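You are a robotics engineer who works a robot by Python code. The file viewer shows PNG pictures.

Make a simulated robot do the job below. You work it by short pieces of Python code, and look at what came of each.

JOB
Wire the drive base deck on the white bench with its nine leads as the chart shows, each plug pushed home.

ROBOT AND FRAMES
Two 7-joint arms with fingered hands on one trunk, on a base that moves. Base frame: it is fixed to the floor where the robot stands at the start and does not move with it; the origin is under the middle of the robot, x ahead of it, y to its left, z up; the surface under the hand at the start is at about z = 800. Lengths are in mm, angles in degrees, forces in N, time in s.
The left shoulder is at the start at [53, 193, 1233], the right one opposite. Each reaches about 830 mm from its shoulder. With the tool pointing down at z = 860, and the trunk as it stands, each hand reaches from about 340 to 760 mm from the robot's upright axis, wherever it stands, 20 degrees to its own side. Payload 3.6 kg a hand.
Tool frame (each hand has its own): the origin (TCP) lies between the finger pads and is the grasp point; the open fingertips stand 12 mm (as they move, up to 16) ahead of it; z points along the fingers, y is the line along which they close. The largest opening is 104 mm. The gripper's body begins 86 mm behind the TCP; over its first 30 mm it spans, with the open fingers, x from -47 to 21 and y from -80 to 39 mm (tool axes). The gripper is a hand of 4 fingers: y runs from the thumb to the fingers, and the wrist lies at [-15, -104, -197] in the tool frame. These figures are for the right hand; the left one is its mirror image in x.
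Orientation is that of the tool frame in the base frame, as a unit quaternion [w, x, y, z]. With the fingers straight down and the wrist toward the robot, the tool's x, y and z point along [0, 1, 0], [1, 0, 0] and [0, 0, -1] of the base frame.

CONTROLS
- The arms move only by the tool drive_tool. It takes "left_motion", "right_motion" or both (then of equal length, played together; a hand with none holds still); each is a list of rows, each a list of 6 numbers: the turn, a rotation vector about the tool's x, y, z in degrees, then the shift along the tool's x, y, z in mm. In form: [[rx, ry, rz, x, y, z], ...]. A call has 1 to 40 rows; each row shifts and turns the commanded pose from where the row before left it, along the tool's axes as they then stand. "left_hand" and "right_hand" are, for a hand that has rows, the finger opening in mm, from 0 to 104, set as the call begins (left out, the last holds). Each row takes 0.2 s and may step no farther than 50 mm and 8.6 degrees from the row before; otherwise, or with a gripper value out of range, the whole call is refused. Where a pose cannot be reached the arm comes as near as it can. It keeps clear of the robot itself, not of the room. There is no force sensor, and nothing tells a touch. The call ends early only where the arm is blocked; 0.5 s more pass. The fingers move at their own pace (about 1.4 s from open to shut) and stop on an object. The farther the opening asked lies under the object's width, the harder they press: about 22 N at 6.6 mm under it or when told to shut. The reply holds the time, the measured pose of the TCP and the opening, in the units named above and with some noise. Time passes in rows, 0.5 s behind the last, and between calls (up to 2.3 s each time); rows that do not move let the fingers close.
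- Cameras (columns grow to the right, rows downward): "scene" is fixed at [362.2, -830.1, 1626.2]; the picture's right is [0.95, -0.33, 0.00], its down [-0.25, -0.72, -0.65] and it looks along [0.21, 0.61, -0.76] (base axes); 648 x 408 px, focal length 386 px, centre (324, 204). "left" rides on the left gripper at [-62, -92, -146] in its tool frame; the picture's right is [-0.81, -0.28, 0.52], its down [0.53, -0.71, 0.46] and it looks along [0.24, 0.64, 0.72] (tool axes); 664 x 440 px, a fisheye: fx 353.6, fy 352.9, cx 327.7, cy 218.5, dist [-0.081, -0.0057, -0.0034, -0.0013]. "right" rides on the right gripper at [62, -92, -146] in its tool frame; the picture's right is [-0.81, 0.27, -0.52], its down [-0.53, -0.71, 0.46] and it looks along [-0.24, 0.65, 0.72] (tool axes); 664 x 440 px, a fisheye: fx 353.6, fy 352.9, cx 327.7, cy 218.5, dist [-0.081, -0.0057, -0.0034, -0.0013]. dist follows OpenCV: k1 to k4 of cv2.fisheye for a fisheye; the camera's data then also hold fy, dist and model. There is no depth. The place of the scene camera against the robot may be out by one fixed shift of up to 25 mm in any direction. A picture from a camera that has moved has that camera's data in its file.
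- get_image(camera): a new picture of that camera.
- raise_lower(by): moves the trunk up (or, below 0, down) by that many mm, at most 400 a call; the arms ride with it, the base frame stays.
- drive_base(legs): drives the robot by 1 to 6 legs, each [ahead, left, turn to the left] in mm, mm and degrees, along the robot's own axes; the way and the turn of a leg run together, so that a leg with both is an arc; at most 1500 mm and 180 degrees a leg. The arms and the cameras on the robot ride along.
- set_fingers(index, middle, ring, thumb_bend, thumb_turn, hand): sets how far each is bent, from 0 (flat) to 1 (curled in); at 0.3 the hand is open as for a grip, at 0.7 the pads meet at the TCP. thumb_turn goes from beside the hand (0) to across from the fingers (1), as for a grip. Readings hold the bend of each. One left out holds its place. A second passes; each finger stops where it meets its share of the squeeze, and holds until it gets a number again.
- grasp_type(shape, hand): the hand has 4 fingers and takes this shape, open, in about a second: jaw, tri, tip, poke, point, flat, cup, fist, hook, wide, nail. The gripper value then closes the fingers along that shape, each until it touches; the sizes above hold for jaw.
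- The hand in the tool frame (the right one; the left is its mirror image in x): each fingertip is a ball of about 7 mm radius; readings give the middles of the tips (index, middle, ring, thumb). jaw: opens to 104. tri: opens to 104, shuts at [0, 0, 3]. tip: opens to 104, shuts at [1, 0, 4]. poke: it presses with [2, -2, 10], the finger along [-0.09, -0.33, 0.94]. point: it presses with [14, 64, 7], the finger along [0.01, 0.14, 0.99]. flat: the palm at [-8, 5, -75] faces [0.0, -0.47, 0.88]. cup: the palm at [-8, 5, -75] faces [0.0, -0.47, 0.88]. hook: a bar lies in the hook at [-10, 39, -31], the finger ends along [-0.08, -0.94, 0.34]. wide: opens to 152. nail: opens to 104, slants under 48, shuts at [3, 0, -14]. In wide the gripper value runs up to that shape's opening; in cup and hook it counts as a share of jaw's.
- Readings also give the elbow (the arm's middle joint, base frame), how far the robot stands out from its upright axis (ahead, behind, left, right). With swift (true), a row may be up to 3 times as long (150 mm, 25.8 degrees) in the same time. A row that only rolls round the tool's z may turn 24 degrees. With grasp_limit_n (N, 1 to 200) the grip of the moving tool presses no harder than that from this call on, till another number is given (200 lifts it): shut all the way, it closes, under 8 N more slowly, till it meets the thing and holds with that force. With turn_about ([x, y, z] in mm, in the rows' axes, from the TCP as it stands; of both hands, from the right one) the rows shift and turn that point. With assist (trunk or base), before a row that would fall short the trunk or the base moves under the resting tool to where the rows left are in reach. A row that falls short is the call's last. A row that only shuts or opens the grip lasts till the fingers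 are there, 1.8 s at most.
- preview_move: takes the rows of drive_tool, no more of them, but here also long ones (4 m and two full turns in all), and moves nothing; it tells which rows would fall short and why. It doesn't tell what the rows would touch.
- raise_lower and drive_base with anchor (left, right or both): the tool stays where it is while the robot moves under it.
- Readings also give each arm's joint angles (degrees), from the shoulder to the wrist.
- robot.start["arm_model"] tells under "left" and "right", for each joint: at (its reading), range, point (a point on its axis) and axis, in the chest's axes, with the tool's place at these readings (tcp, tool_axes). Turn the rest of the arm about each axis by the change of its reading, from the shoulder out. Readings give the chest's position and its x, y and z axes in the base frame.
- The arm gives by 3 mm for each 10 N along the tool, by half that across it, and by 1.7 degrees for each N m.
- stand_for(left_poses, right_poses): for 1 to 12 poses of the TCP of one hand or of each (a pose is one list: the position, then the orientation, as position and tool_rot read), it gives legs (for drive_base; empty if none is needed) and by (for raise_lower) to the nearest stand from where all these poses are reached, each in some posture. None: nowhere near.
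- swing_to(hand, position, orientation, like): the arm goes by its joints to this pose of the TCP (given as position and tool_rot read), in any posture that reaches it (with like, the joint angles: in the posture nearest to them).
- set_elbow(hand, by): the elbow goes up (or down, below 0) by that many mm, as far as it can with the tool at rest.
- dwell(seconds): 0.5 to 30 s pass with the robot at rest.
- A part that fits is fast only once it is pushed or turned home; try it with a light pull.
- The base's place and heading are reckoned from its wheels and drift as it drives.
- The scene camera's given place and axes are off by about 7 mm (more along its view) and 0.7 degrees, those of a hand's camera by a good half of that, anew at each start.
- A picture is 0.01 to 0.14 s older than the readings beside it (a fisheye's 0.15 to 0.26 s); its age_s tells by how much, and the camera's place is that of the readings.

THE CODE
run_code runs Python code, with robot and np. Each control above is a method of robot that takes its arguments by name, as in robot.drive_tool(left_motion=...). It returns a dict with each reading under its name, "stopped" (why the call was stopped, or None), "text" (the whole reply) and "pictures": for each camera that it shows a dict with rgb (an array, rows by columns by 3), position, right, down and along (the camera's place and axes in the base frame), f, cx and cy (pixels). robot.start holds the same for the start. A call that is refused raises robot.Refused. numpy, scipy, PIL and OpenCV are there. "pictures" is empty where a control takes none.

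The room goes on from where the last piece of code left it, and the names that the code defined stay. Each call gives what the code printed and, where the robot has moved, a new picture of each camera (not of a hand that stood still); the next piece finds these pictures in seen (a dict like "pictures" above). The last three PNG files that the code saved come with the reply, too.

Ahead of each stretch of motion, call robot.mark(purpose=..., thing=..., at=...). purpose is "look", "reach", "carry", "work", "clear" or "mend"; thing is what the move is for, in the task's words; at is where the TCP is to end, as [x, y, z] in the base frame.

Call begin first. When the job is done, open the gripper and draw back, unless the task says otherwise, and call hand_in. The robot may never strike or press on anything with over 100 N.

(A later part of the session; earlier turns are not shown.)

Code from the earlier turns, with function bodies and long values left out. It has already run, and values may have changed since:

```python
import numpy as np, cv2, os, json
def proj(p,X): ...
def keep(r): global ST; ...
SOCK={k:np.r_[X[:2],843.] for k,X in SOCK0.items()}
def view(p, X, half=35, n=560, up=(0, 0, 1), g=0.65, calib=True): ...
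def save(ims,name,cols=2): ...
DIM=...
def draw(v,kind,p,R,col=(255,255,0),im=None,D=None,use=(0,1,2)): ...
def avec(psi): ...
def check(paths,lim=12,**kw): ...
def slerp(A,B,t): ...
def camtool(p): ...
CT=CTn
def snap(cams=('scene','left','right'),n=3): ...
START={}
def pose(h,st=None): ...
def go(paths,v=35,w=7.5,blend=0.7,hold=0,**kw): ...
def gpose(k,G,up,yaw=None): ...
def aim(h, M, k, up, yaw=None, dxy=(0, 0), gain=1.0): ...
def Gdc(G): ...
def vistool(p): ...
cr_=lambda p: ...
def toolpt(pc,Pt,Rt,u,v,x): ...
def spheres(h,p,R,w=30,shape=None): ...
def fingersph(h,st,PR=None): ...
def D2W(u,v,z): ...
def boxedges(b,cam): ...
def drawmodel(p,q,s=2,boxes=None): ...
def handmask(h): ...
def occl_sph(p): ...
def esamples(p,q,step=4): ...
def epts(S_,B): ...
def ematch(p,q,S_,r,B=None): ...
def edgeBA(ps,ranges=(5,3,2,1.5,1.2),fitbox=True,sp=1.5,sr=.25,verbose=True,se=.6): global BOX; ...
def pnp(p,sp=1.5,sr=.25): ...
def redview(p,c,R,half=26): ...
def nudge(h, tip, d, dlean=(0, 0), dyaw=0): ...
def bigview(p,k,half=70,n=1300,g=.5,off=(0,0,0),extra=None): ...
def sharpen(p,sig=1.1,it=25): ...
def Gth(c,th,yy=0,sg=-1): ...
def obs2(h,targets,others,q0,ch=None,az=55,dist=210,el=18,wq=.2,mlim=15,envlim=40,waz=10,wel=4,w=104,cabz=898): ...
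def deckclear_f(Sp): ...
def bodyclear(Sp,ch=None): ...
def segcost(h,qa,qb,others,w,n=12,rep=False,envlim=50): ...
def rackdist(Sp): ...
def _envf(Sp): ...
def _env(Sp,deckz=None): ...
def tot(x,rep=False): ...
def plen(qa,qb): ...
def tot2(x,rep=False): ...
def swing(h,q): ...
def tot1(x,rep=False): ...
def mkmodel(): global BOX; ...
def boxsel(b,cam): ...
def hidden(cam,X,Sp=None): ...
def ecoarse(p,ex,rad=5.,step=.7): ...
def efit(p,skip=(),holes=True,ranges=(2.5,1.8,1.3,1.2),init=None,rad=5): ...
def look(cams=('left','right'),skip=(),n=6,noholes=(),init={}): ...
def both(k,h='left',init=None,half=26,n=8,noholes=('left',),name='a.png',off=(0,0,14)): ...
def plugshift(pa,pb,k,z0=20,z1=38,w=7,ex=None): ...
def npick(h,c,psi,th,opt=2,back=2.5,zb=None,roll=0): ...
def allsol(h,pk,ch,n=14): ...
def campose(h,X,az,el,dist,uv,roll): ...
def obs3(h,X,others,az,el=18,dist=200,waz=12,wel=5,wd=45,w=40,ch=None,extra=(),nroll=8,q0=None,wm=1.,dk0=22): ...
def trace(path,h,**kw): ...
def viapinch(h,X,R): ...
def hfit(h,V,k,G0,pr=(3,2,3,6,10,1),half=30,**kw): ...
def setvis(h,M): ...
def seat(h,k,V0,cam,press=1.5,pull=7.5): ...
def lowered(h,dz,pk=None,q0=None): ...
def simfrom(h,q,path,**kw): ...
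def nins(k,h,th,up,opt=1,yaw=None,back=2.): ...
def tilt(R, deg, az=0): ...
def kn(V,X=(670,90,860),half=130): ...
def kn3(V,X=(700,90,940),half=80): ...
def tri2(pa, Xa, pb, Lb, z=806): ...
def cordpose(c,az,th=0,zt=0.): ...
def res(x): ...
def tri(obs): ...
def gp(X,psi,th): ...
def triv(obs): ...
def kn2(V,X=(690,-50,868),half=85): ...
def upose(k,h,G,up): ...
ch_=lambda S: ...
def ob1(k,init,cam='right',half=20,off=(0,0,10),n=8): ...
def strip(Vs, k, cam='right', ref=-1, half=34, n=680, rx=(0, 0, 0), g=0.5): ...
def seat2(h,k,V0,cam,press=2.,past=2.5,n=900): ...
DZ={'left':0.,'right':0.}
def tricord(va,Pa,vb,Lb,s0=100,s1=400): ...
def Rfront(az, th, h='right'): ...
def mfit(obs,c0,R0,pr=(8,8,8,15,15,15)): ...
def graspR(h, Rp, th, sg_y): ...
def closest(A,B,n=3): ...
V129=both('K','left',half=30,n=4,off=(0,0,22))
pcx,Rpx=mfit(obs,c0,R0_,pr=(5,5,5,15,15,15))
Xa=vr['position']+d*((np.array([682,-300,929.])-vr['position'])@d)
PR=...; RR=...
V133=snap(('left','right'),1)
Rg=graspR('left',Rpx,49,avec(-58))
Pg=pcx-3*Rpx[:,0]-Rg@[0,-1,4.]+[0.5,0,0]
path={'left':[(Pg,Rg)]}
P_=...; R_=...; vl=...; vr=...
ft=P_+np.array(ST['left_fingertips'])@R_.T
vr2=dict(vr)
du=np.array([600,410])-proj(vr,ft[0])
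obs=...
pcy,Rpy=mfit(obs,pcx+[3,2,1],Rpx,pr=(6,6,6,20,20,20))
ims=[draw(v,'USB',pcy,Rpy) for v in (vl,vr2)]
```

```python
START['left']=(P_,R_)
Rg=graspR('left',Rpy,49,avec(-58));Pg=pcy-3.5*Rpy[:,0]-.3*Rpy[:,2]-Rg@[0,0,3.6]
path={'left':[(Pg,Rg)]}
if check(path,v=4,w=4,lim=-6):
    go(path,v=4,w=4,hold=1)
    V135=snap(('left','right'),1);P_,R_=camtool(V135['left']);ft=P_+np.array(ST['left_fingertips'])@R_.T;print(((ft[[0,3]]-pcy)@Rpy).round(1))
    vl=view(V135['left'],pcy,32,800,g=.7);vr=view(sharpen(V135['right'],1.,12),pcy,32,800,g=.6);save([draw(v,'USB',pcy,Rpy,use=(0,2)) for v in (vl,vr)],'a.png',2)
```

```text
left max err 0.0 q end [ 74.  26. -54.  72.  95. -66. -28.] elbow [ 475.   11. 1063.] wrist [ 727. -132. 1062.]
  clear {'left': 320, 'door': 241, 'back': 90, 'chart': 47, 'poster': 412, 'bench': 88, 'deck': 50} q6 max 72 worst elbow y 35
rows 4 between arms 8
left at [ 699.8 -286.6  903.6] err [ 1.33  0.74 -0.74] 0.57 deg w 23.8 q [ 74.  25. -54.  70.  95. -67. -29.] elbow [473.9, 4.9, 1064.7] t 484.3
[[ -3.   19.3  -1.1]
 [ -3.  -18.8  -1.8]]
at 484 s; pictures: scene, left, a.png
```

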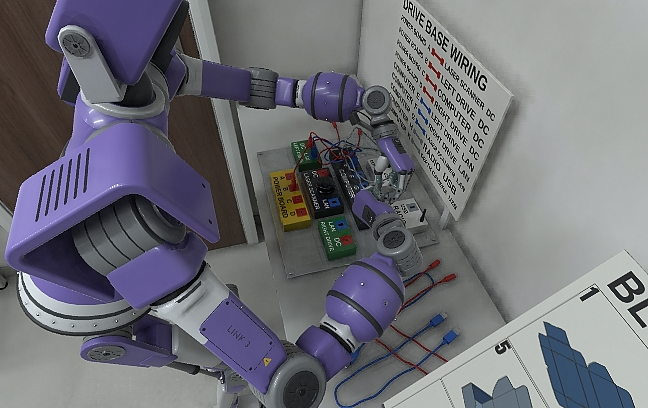

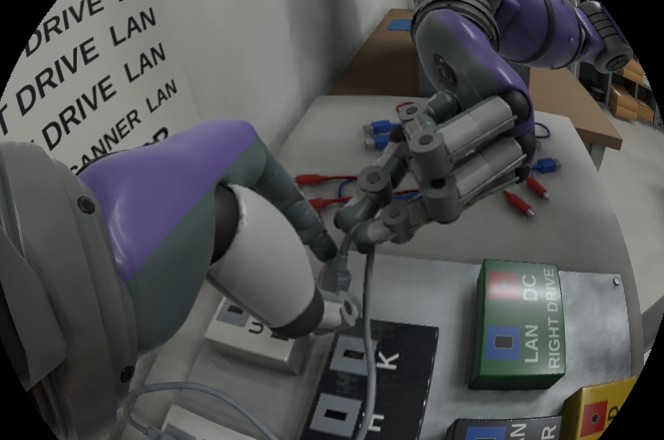

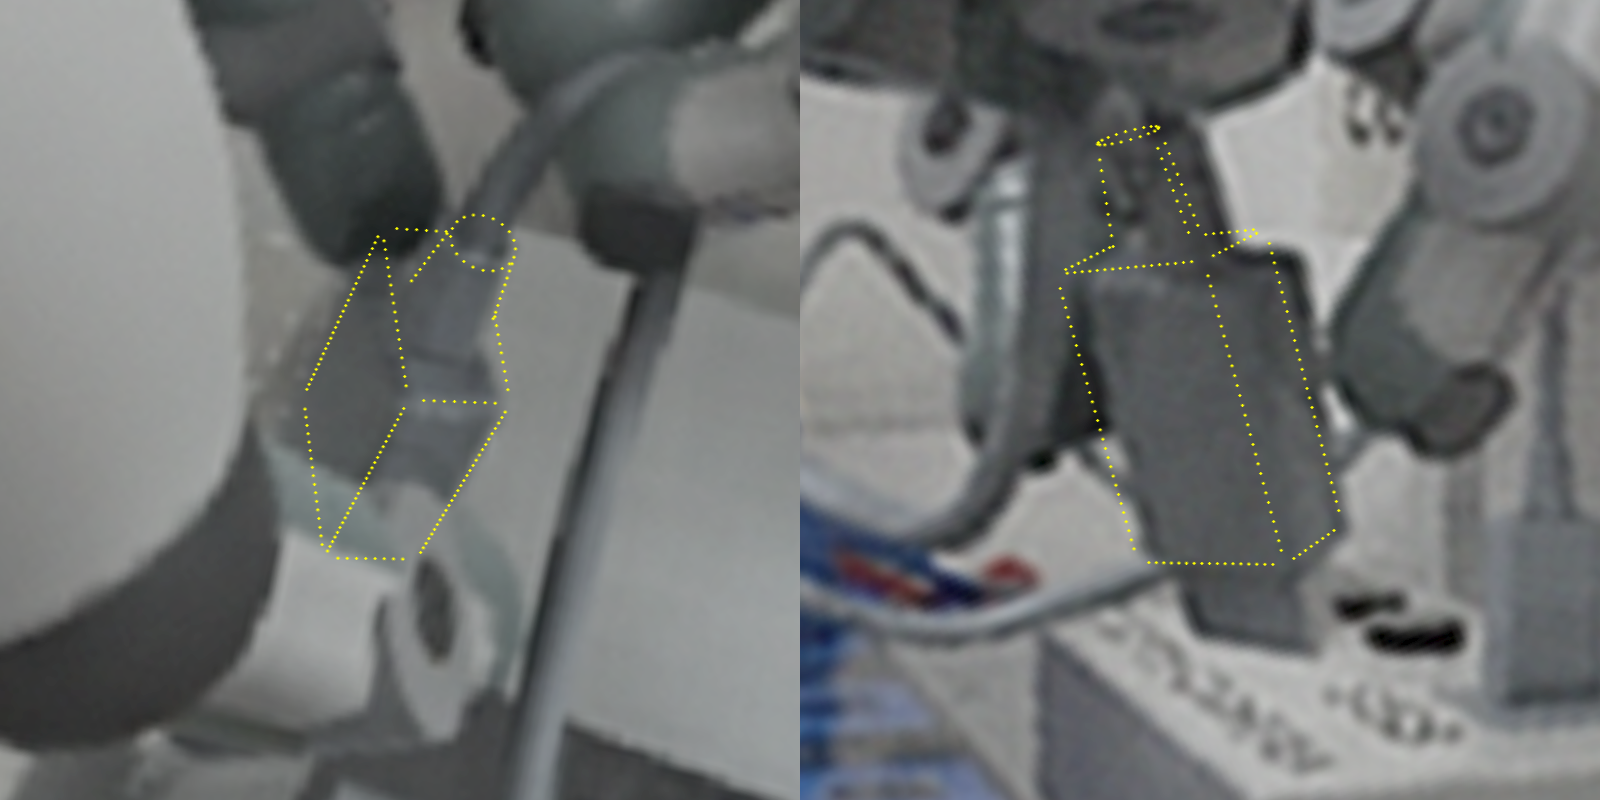

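```python
robot.mark(purpose='reach',thing='grey USB plug',at=P_.round().tolist())
r=keep(robot.drive_tool(left_motion=[[0]*6]*1,left_hand=0,grasp_limit_n=14));print(ST['left_gripper_width'],ST['left_fingertips'],ST['t'])
GK=(np.array([0,-.8,3.6])+3*Gth((0,0,0),49,sg=1)[1][:,0],Gth((0,0,0),49,sg=1)[1]);pk=gpose('K',GK,13)
START.pop('right',None);START.pop('left',None);PR,RR=pose('right');PL,RL=pose('left')
Ro=Rfront(58,12);Po=np.array([620,-455,903.])-Ro@CT['right'][0]
path={'right':[(PR-RR@[0,0,30.]+[0,0,4],RR),(Po+[0,-6,0],Ro),(Po,Ro),(Po,Ro)],'left':[(PL+[0,0,1],RL),(np.array([694,-280,897.]),slerp(RL,pk[1],.55)),pk]}
ok=check(path,v=12,w=7,lim=4);trace(path,'left',v=12,w=7)
```

```text
12.8 [[-1.4, 11.7, 3.9], [8.0, -3.6, -53.1], [25.6, -6.6, -61.3], [0.3, -12.8, 2.9]] 485.8
left max err 0.1 q end [ 51.  38. -48. 104.  44. -42.  58.] elbow [ 379.   71. 1012.] wrist [ 593. -123. 1018.]
  clear {'left': 262, 'door': 146, 'back': 107, 'chart': 65, 'poster': 420, 'bench': 65, 'deck': 28} q6 max 67 worst elbow y 105
right max err 0.2 q end [ 44.  30. -34.  95. -68.  66.  19.] elbow [ 357. -627.  979.] wrist [ 612. -491.  989.]
  clear {'left': 671, 'door': 624, 'back': 185, 'chart': 144, 'poster': 31, 'bench': 78, 'deck': 80} q6 max 66 worst elbow y -719
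rows 11 between arms 7
    [ 74.  25. -54.  71.  96. -67. -29.] 0.0 [ 476.    8. 1064.]
    [ 72.  27. -53.  75.  94. -63. -23.] 0.0 [ 467.   20. 1058.]
    [ 68.  32. -53.  83.  88. -53.  -7.] 0.0 [ 445.   44. 1048.]
    [ 64.  36. -53.  92.  78. -45.  13.] 0.0 [ 424.   63. 1042.]
    [ 58.  38. -53.  98.  62. -41.  36.] 0.0 [ 403.   74. 1032.]
    [ 52.  38. -48. 103.  45. -42.  56.] 0.0 [ 380.   72. 1013.]
    [ 51.  38. -48. 104.  44. -42.  58.] 0.1 [ 379.   71. 1012.]
at 486 s; pictures: scene, left
```

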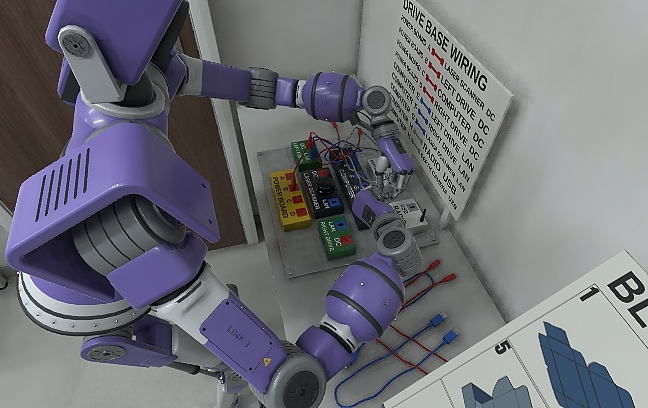

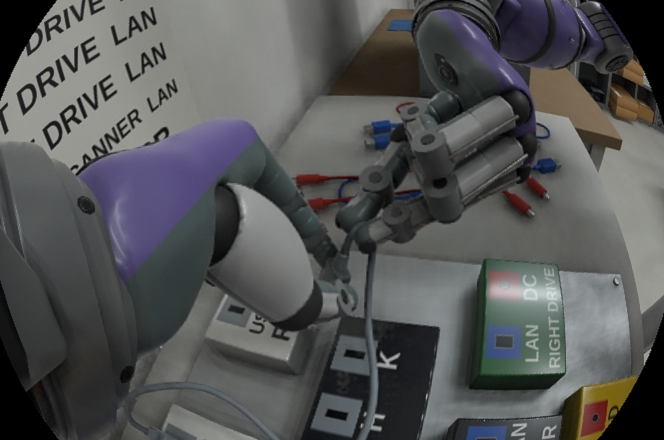

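```python
robot.mark(purpose='carry',thing='grey USB plug to COMPUTER K',at=pk[0].round().tolist())
r=keep(robot.drive_tool(right_motion=[[0]*6]*1,right_hand=26))
go(path,v=12,w=7,hold=2);print(ST['left_fingertips'])
V136=both('K','left',half=28,n=4,off=(0,0,22),init=V129)
```

```text
right at [ 625.3 -273.3  932.4] err [ 0.81  0.91 -0.89] 0.30 deg w 27.7 q [ 44.  30. -34.  95. -68.  66.  19.] elbow [357.4, -628.3, 977.5] t 489.6
left at [ 688.  -271.8  879.3] err [-1.29 -2.26  0.35] 0.33 deg w 12.6 q [ 50.  37. -47. 104.  44. -44.  57.] elbow [376.5, 64.8, 1005.6] t 489.6
[[-1.4, 11.7, 3.9], [9.6, -2.1, -58.0], [25.1, -5.8, -65.7], [0.3, -12.8, 2.9]]
left 0 264 med 0.19 [-0.04 -0.22  0.13 -0.55 -0.07  0.11] sd [0.37 0.53 0.31]
right 0 805 med 0.40 [ 0.19  0.01  0.07 -2.85  2.93  1.25] sd [0.15 0.11 0.14]
left picture right [-0.53 -0.85  0.  ] elev 56 px/mm 13.9
right picture right [ 0.93 -0.38  0.  ] elev 13 px/mm 13.9
at 490 s; pictures: scene, right, left, a.png
```

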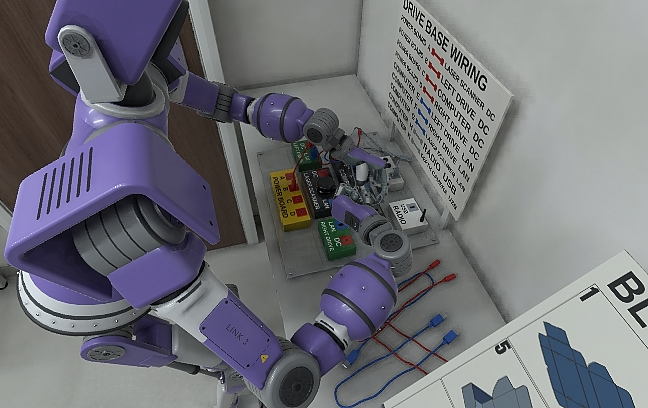

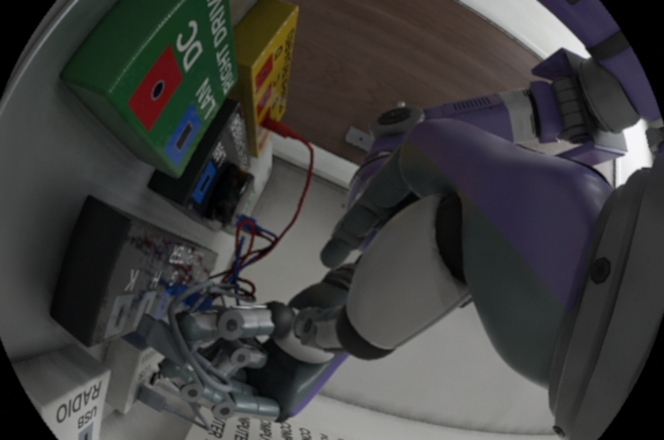

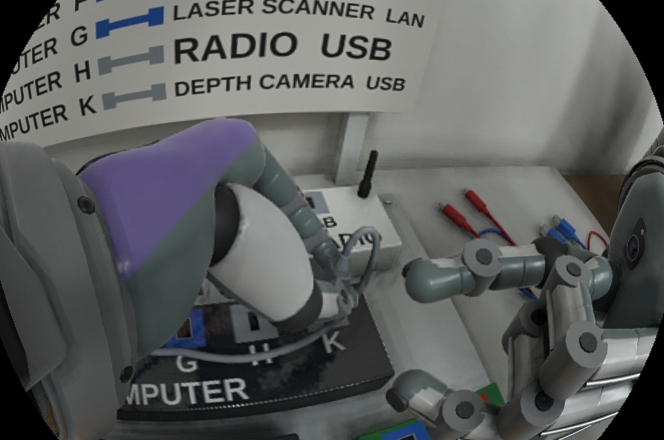

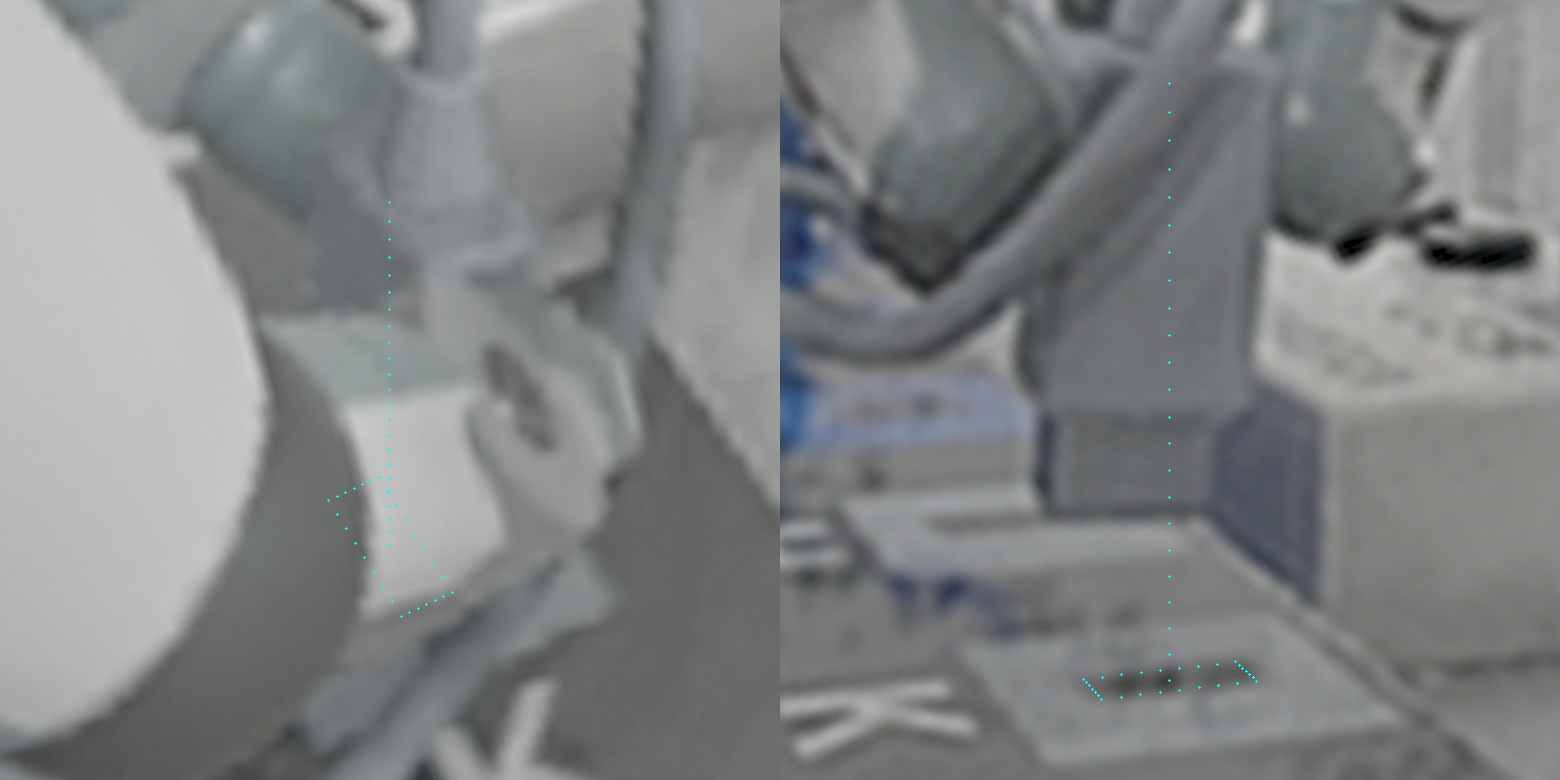

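```python
M=hfit('left',V136,'K',GK,pr=(3,2,3,6,10,3))
```

```text
x [ 0.62 -1.26 -0.04 -3.79  4.8   0.56] 
sd [0.06 0.05 0.12 0.2  0.39 0.95] inl [38, 120] med res 0.37
tip-socket [-3.58  0.76 13.15] lean x,y deg [-3.24  5.27] yaw -0.3 | G [ 2.41 -2.06  6.31] axis [ 0.72 -0.07  0.7 ] vis-kin [0.11 0.94 0.32]
at 490 s; pictures: a.png
```

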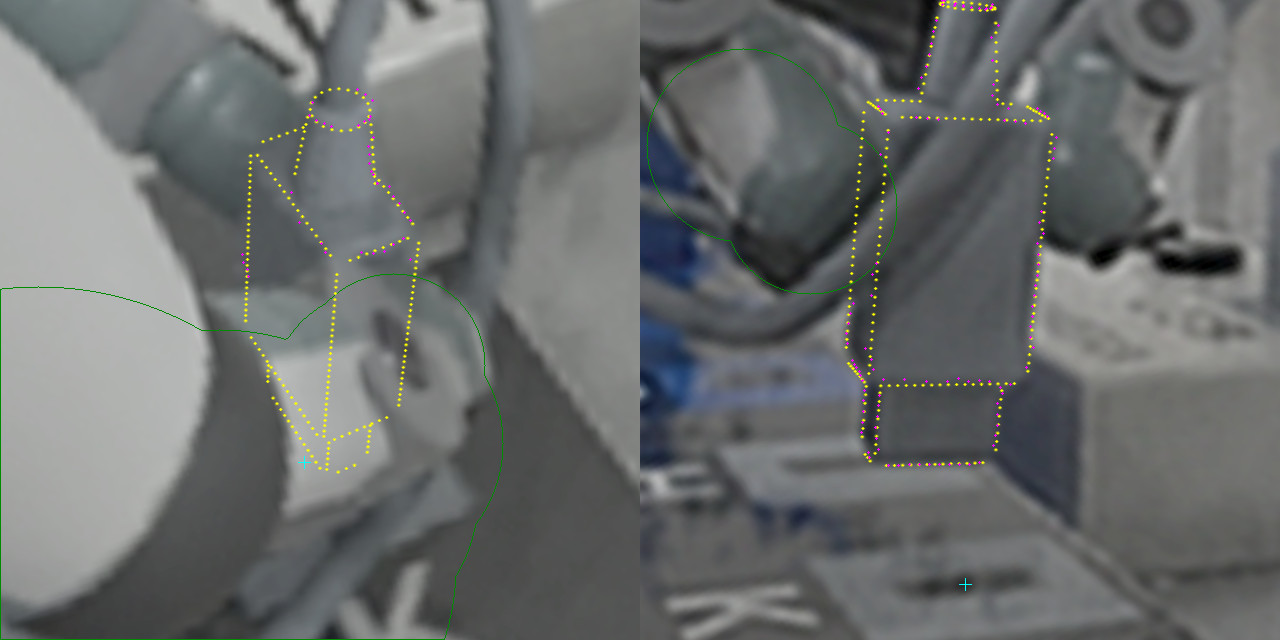

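```python
tg=aim('left',M,'K',3.5,gain=.9);path={'left':[tg]}
if check(path,v=5,w=3):
    go(path,v=5,w=3,hold=2)
    V137=both('K','left',half=26,n=6,off=(0,0,16),init=V136,name='b.png')
    M2=hfit('left',V137,'K',M['G'],pr=(2,2,2,4,6,2))
```

```text
left max err 0.0 q end [ 47.  37. -46. 101.  45. -34.  54.] elbow [ 362.   70. 1002.] wrist [ 585. -114.  992.]
  clear {'left': 265, 'door': 140, 'back': 149, 'chart': 106, 'poster': 453, 'bench': 57, 'deck': 19} q6 max 43 worst elbow y 106
rows 4 between arms 23
left at [ 691.3 -269.2  869.1] err [ 1.01  0.14 -0.89] 0.23 deg w 12.6 q [ 47.  37. -46. 101.  45. -34.  54.] elbow [365.6, 70.1, 1000.2] t 490.9
left 0 281 med 0.19 [-0.07 -0.18  0.06  0.29 -0.24  0.6 ] sd [0.27 0.46 0.27]
right 0 777 med 0.40 [ 0.22 -0.04  0.05 -2.68  3.55  1.37] sd [0.15 0.11 0.14]
left picture right [-0.59 -0.81  0.  ] elev 51 px/mm 15.0
right picture right [ 0.93 -0.38  0.  ] elev 15 px/mm 15.0
x [ 0.    0.35 -0.87  1.01  3.11  1.22] 
sd [0.06 0.05 0.1  0.2  0.44 0.73] inl [53, 110] med res 0.31
tip-socket [2.   1.71 4.18] lean x,y deg [0.83 3.38] yaw -1.1 | G [ 3.03 -1.7   5.7 ] axis [ 0.75 -0.05  0.66] vis-kin [ 0.16 -0.3   1.51]
at 491 s; pictures: scene, left, b.png, a.png
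```

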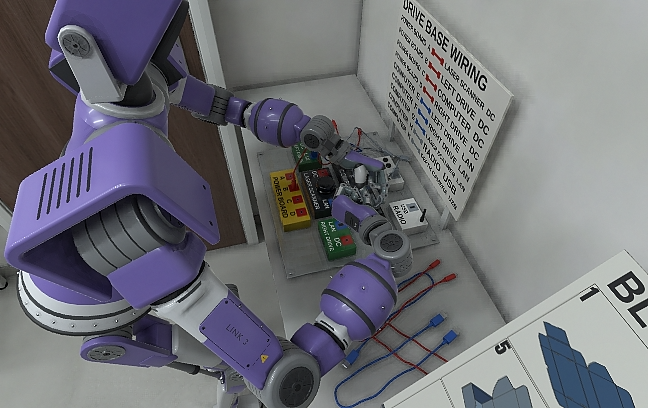

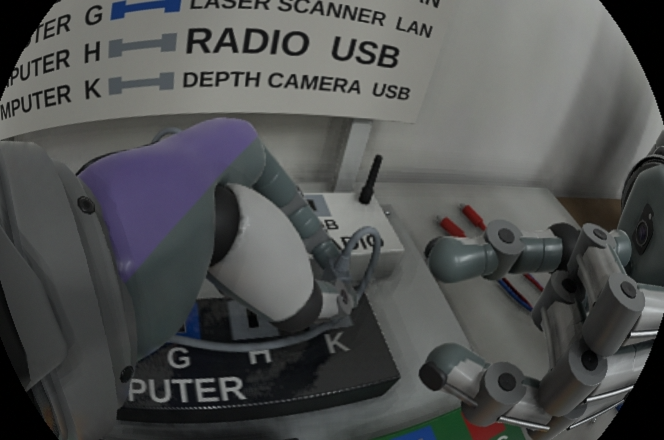

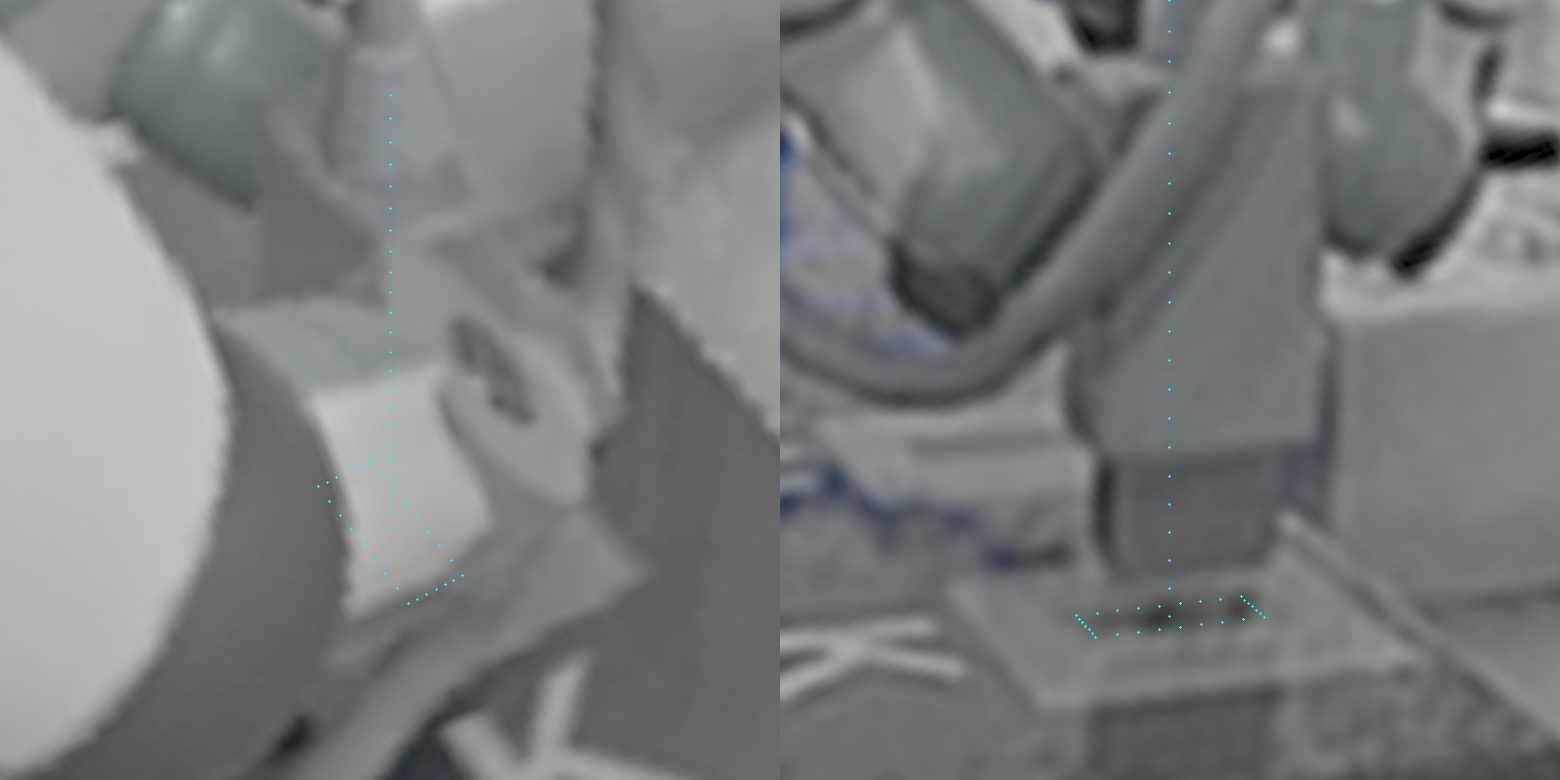

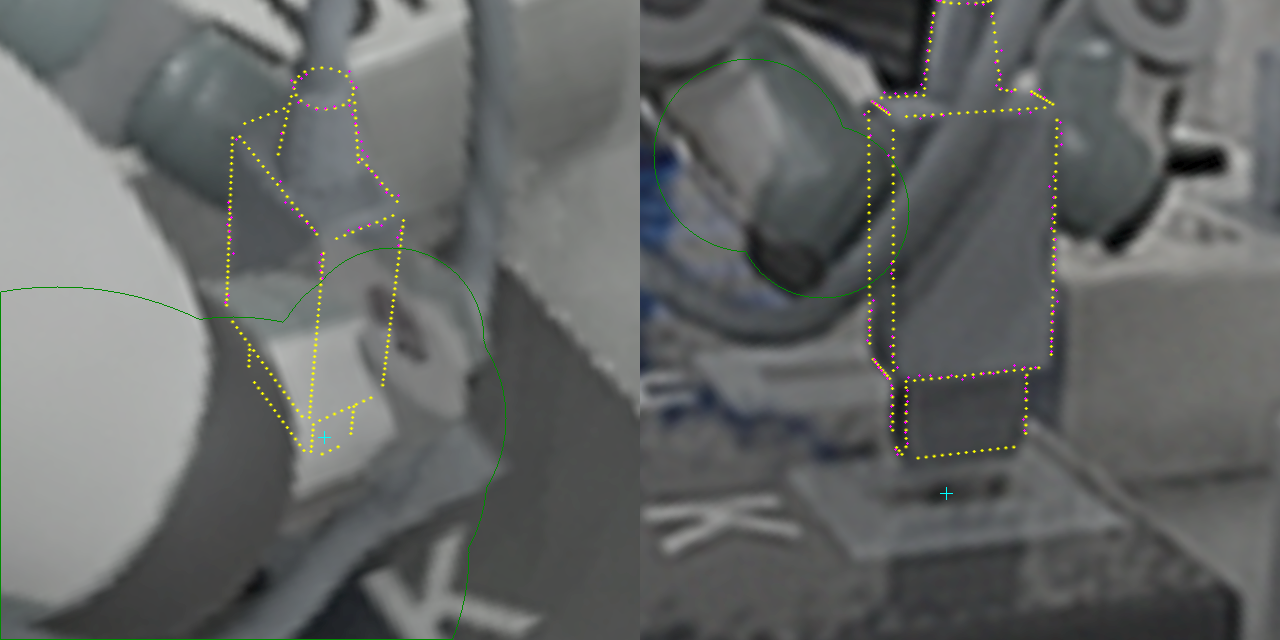

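```python
import inspect
robot.mark(purpose='carry',thing='grey USB lead plug into socket K',at=[689,-271,865])
setvis('left',M2)
T=nudge('left',M2['tip'],[-1.8,-1.3,-3.0],(-0.5,-2.0),0)
go({'left':[T]},v=3,w=2)
V138=both('K',init=V137,noholes=('left',))
M3=hfit('left',V138,'K',M2['G'])
print(M3['tip']-SOCK['K'])
```

```text
left at [ 688.4 -269.3  867. ] err [-1.5   0.55 -0.56] 0.33 deg w 12.6 q [ 47.  38. -46. 100.  48. -32.  53.] elbow [361.5, 72.5, 1002.1] t 492.1
left 0 282 med 0.21 [ 0.37 -0.27 -0.02  0.69 -1.11 -0.  ] sd [0.26 0.58 0.36]
right 0 757 med 0.41 [ 0.23 -0.04  0.05 -2.73  3.52  1.34] sd [0.15 0.1  0.14]
left picture right [-0.6 -0.8  0. ] elev 50 px/mm 15.0
right picture right [ 0.92 -0.38  0.  ] elev 16 px/mm 15.0
x [-1.03  0.01  0.4  -0.73 -1.72 -0.17] 
sd [0.06 0.05 0.1  0.2  0.43 0.62] inl [48, 92] med res 0.29
tip-socket [-0.24 -0.14  1.9 ] lean x,y deg [-0.57  0.16] yaw -1.0 | G [ 1.99 -1.66  5.33] axis [ 0.73 -0.06  0.68] vis-kin [ 1.42 -0.27  0.3 ]
[-0.24 -0.14  1.9 ]
at 492 s; pictures: scene, left, a.png
```

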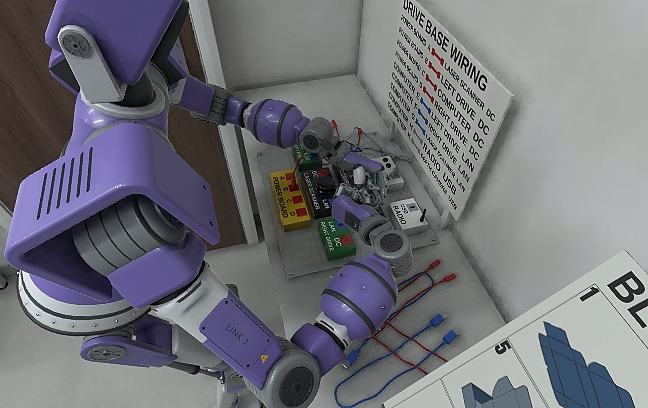

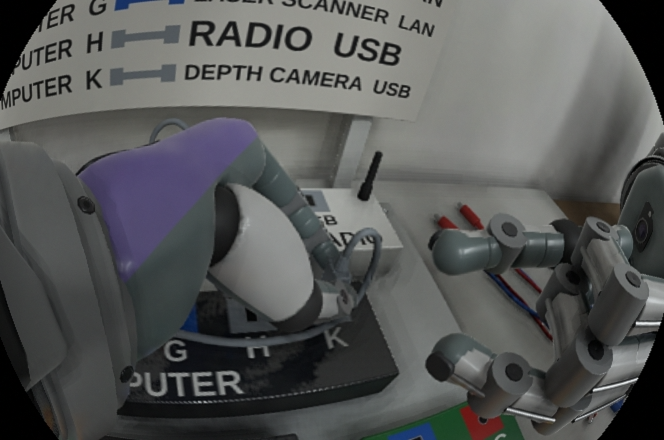

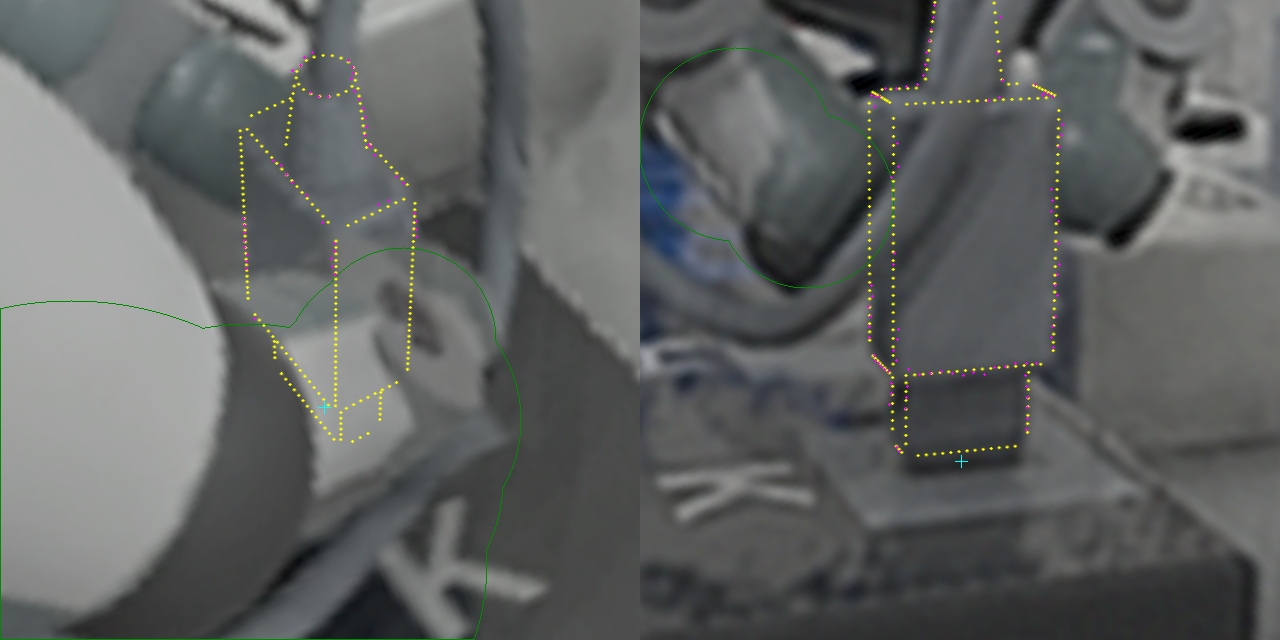

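```python
robot.mark(purpose='work',thing='push grey USB plug home in socket K',at=[689,-270,855])
P_,R_=pose('left');go({'left':[(P_+[0.2,0.1,-6.5],R_)]},v=2.5)
Va=snap(('right',),8)
save(strip([V138,Va],'K','right',ref=0,n=800),'a.png')
print(ST['left_position'],DZ)
```

```text
left at [ 691.7 -269.   864.3] err [1.6  0.75 3.24] 0.27 deg w 12.8 q [ 47.  38. -47. 100.  49. -30.  52.] elbow [362.1, 70.5, 1001.4] t 493.3
0 0 1.0 | 0 -4 0.89 | [691.7, -269.0, 864.3] {'left': 0.0, 'right': 0.0}
at 493 s; pictures: scene, left, a.png
```

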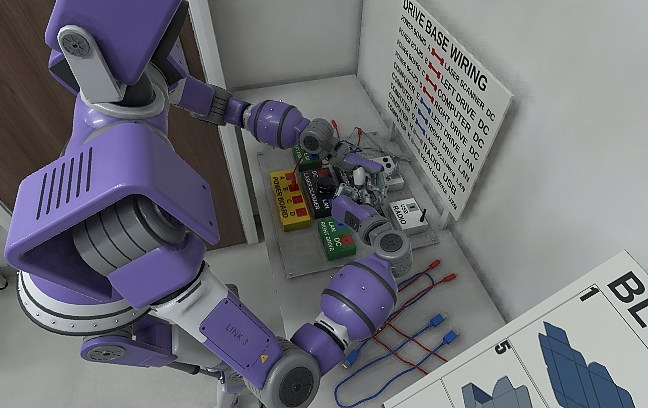

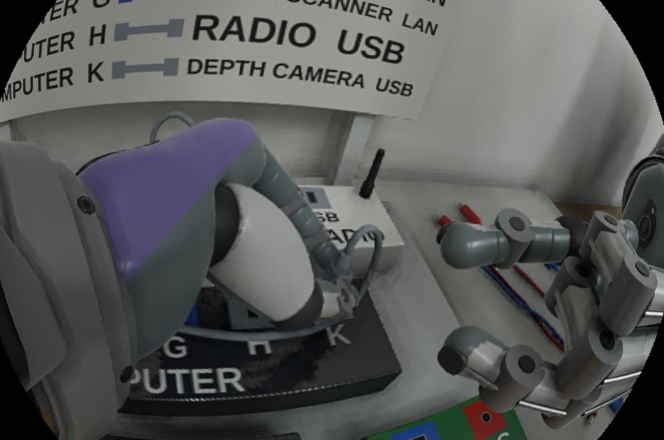

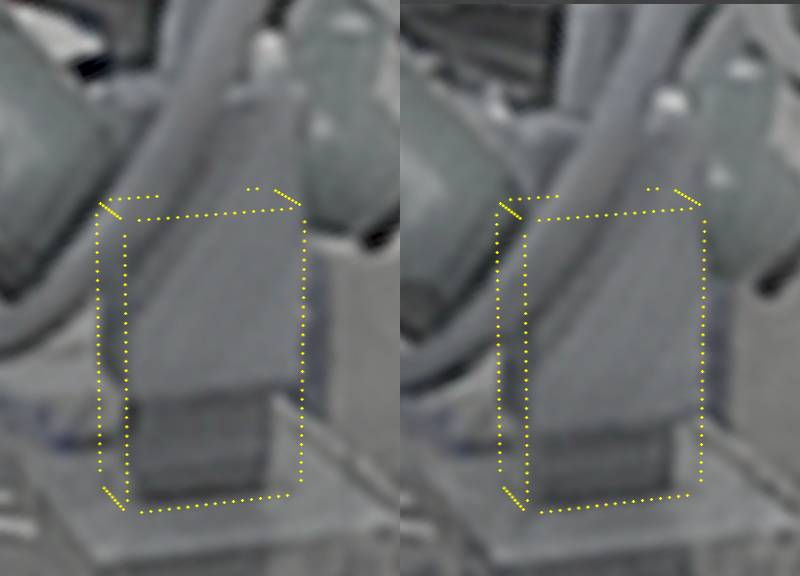

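```python
V139=both('K',init=V138,noholes=('left',),half=16,off=(0,0,6),name='b.png')
M4=hfit('left',V139,'K',M3['G'])
print(M4['tip']-SOCK['K'],DIM['USB'])
```

```text
left 0 301 med 0.21 [-0.06 -0.06  0.09 -0.94 -0.08 -0.63] sd [0.22 0.44 0.31]
right 0 747 med 0.42 [ 0.24 -0.05  0.04 -2.67  3.5   1.26] sd [0.15 0.1  0.14]
left picture right [-0.62 -0.79  0.  ] elev 51 px/mm 24.4
right picture right [ 0.92 -0.38  0.  ] elev 18 px/mm 24.4
x [ 0.08  0.04  0.13  1.03  0.96 -0.02] 
sd [0.06 0.05 0.11 0.22 0.46 0.65] inl [52, 95] med res 0.27
tip-socket [ 0.33  0.52 -1.51] lean x,y deg [0.55 0.38] yaw -0.9 | G [ 1.96 -1.63  5.49] axis [ 0.74 -0.04  0.67] vis-kin [-1.75  0.2  -0.36]
[ 0.33  0.52 -1.51] {'L': 25, 'W': 15.5, 'T': 8, 'l': 8.5, 'w': 12, 't': 4.5, 'r0': 3.6, 'r1': 2.5, 'rl': 9.5}
at 493 s; pictures: b.png, a.png
```

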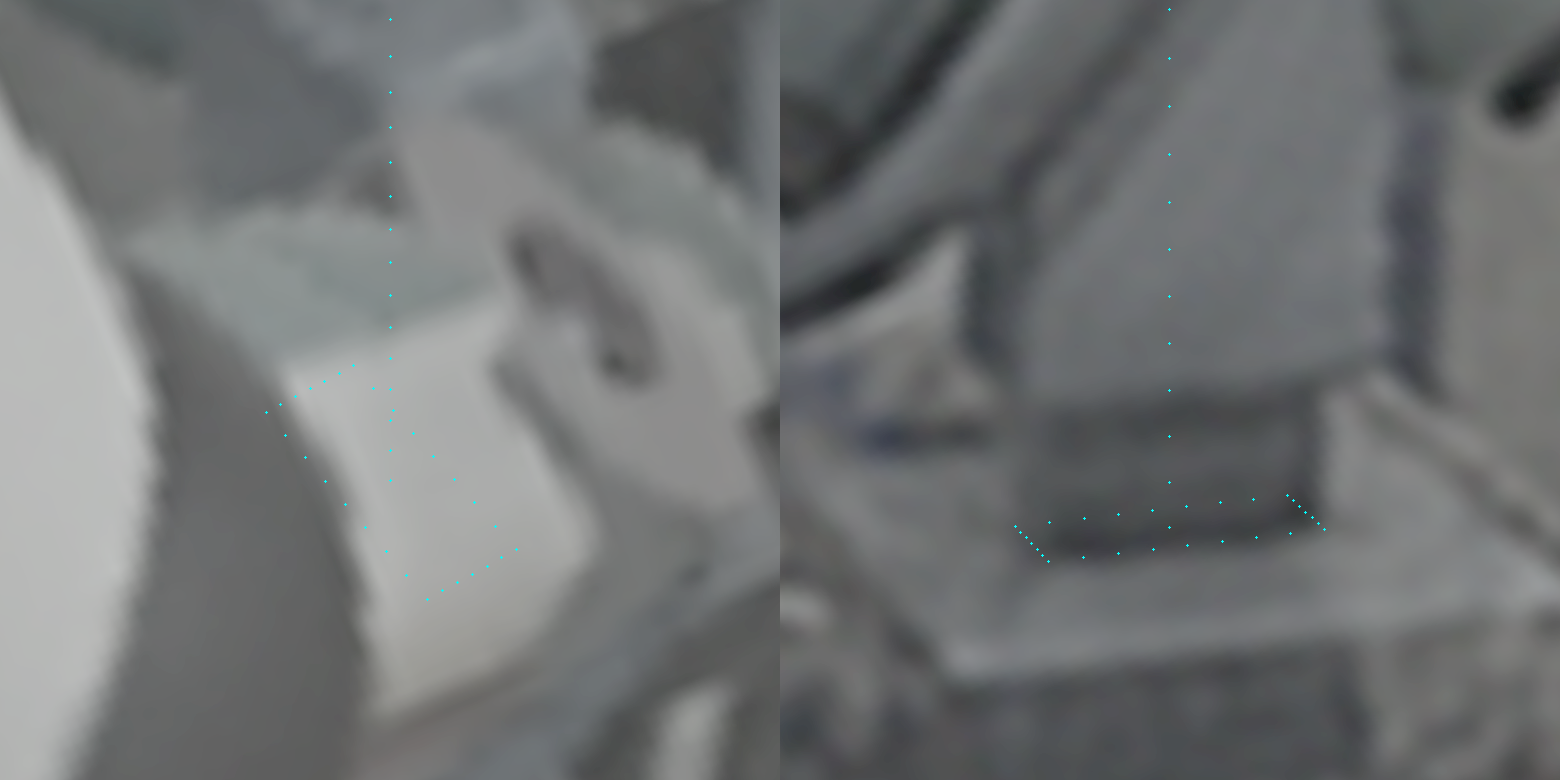

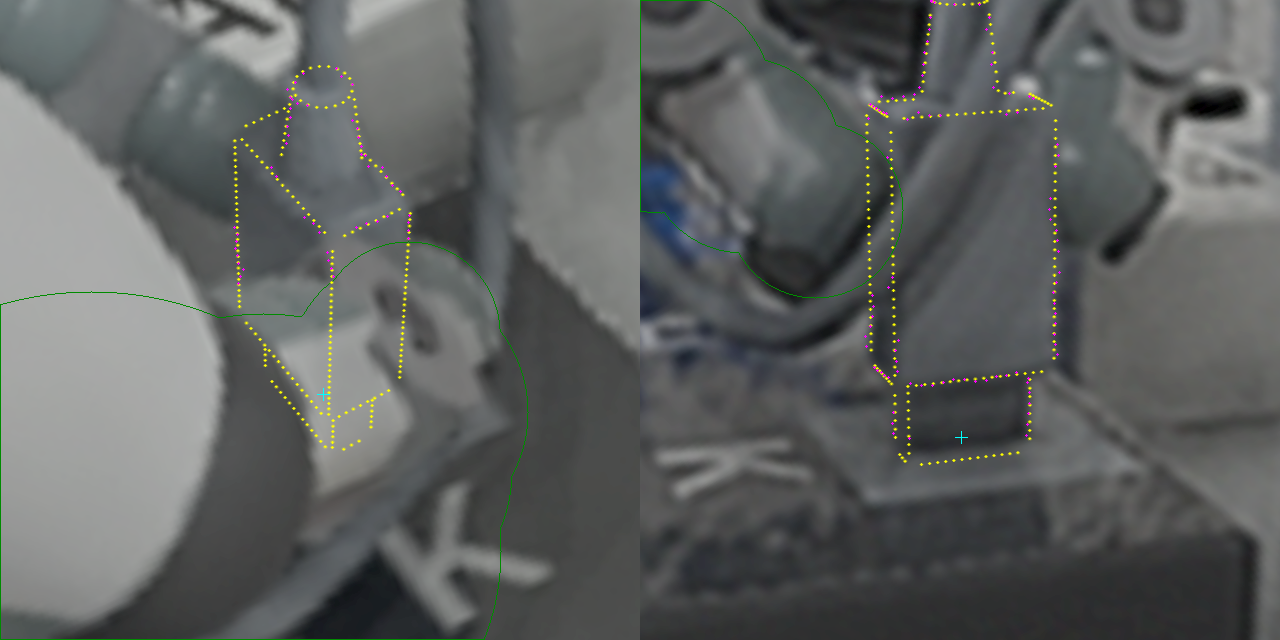

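```python
P_,R_=pose('left');go({'left':[(P_+[-0.3,-0.2,-7.5],R_)]},v=2.5,grasp_limit_n=20,left_hand=0)
Vb=snap(('right',),8)
save(strip([V138,Va,Vb],'K','right',ref=0,n=900),'a.png')
```

```text
left at [ 691.2 -269.2  857. ] err [1.4  0.75 3.44] 0.33 deg w 11.7 q [ 46.  37. -47.  98.  49. -29.  51.] elbow [360.9, 68.5, 999.8] t 494.7
0 0 1.0 | 0 -5 0.9 | 5 5 0.81 |
at 495 s; pictures: scene, left, a.png
```

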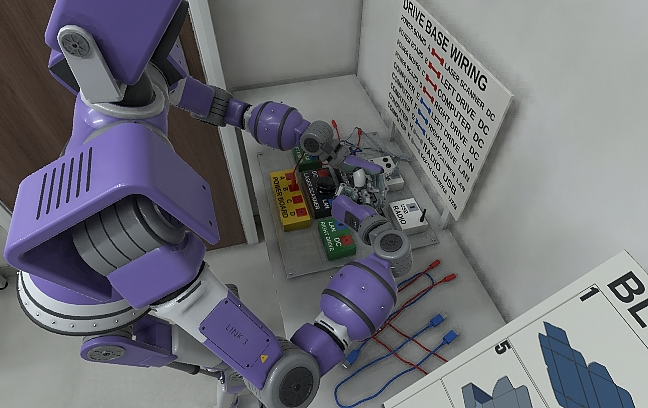

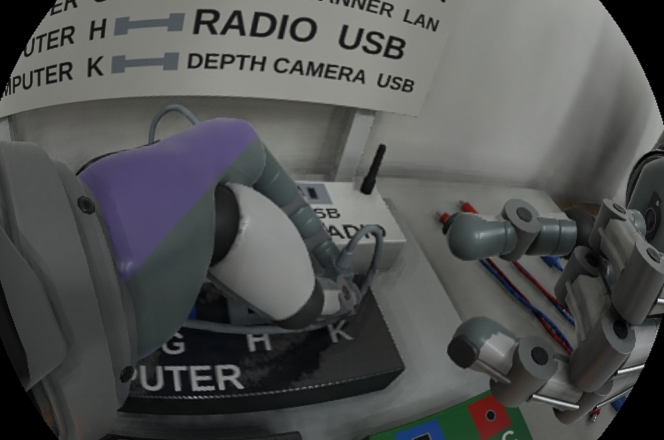

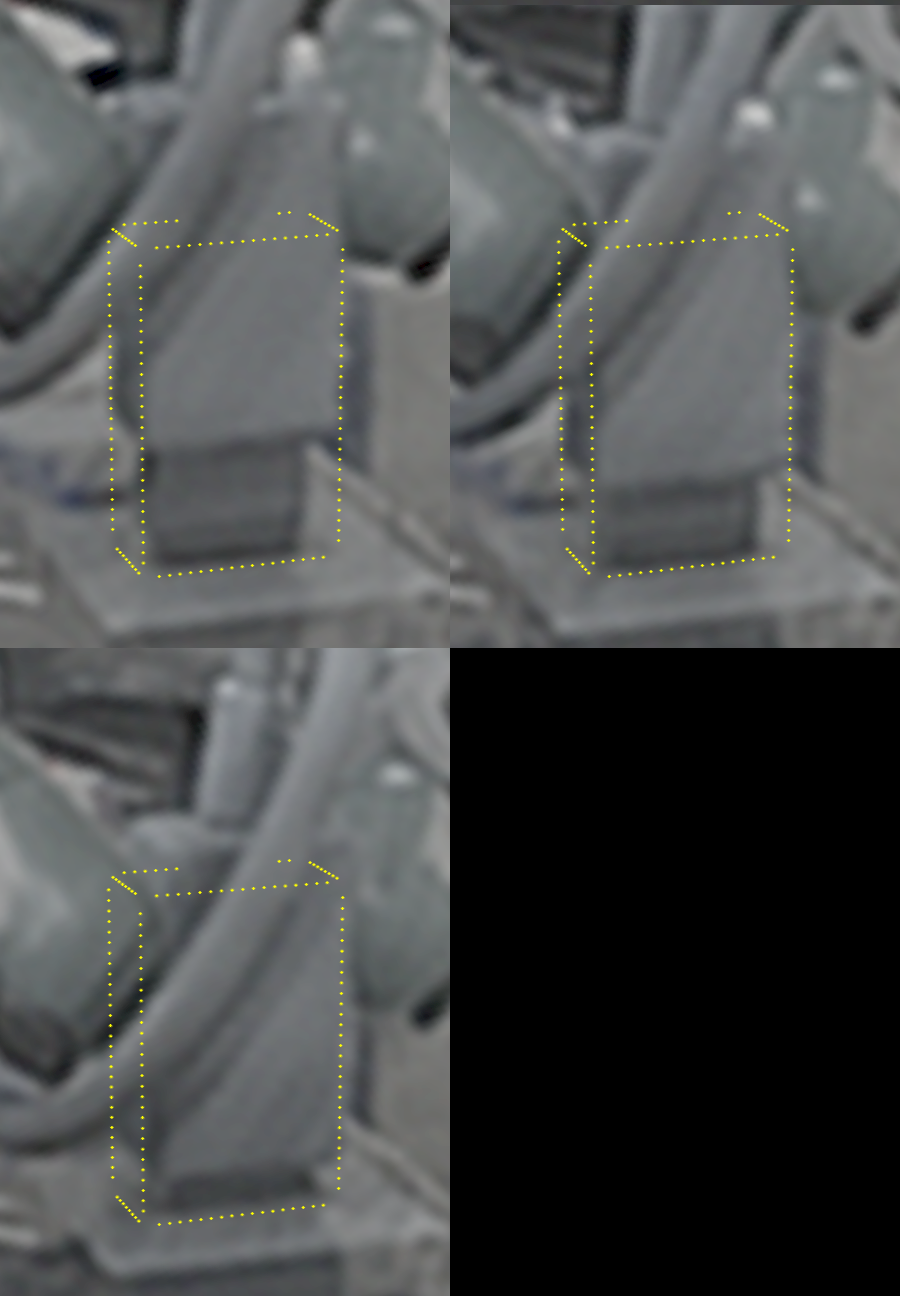

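```python
P_,R_=pose('left');go({'left':[(P_+[-0.5,-0.2,-7],R_)]},v=2.5)
Vc=snap(('right',),8)
save(strip([V138,Vb,Vc],'K','right',ref=0,n=900),'a.png',3)
```

```text
left at [ 689.8 -269.9  854.5] err [0.5  0.25 7.94] 0.80 deg w 11.8 q [ 46.  37. -48.  98.  50. -28.  51.] elbow [359.9, 69.6, 999.0] t 495.8
0 0 1.0 | 5 5 0.81 | 8 12 0.75 |
at 496 s; pictures: scene, a.png
```

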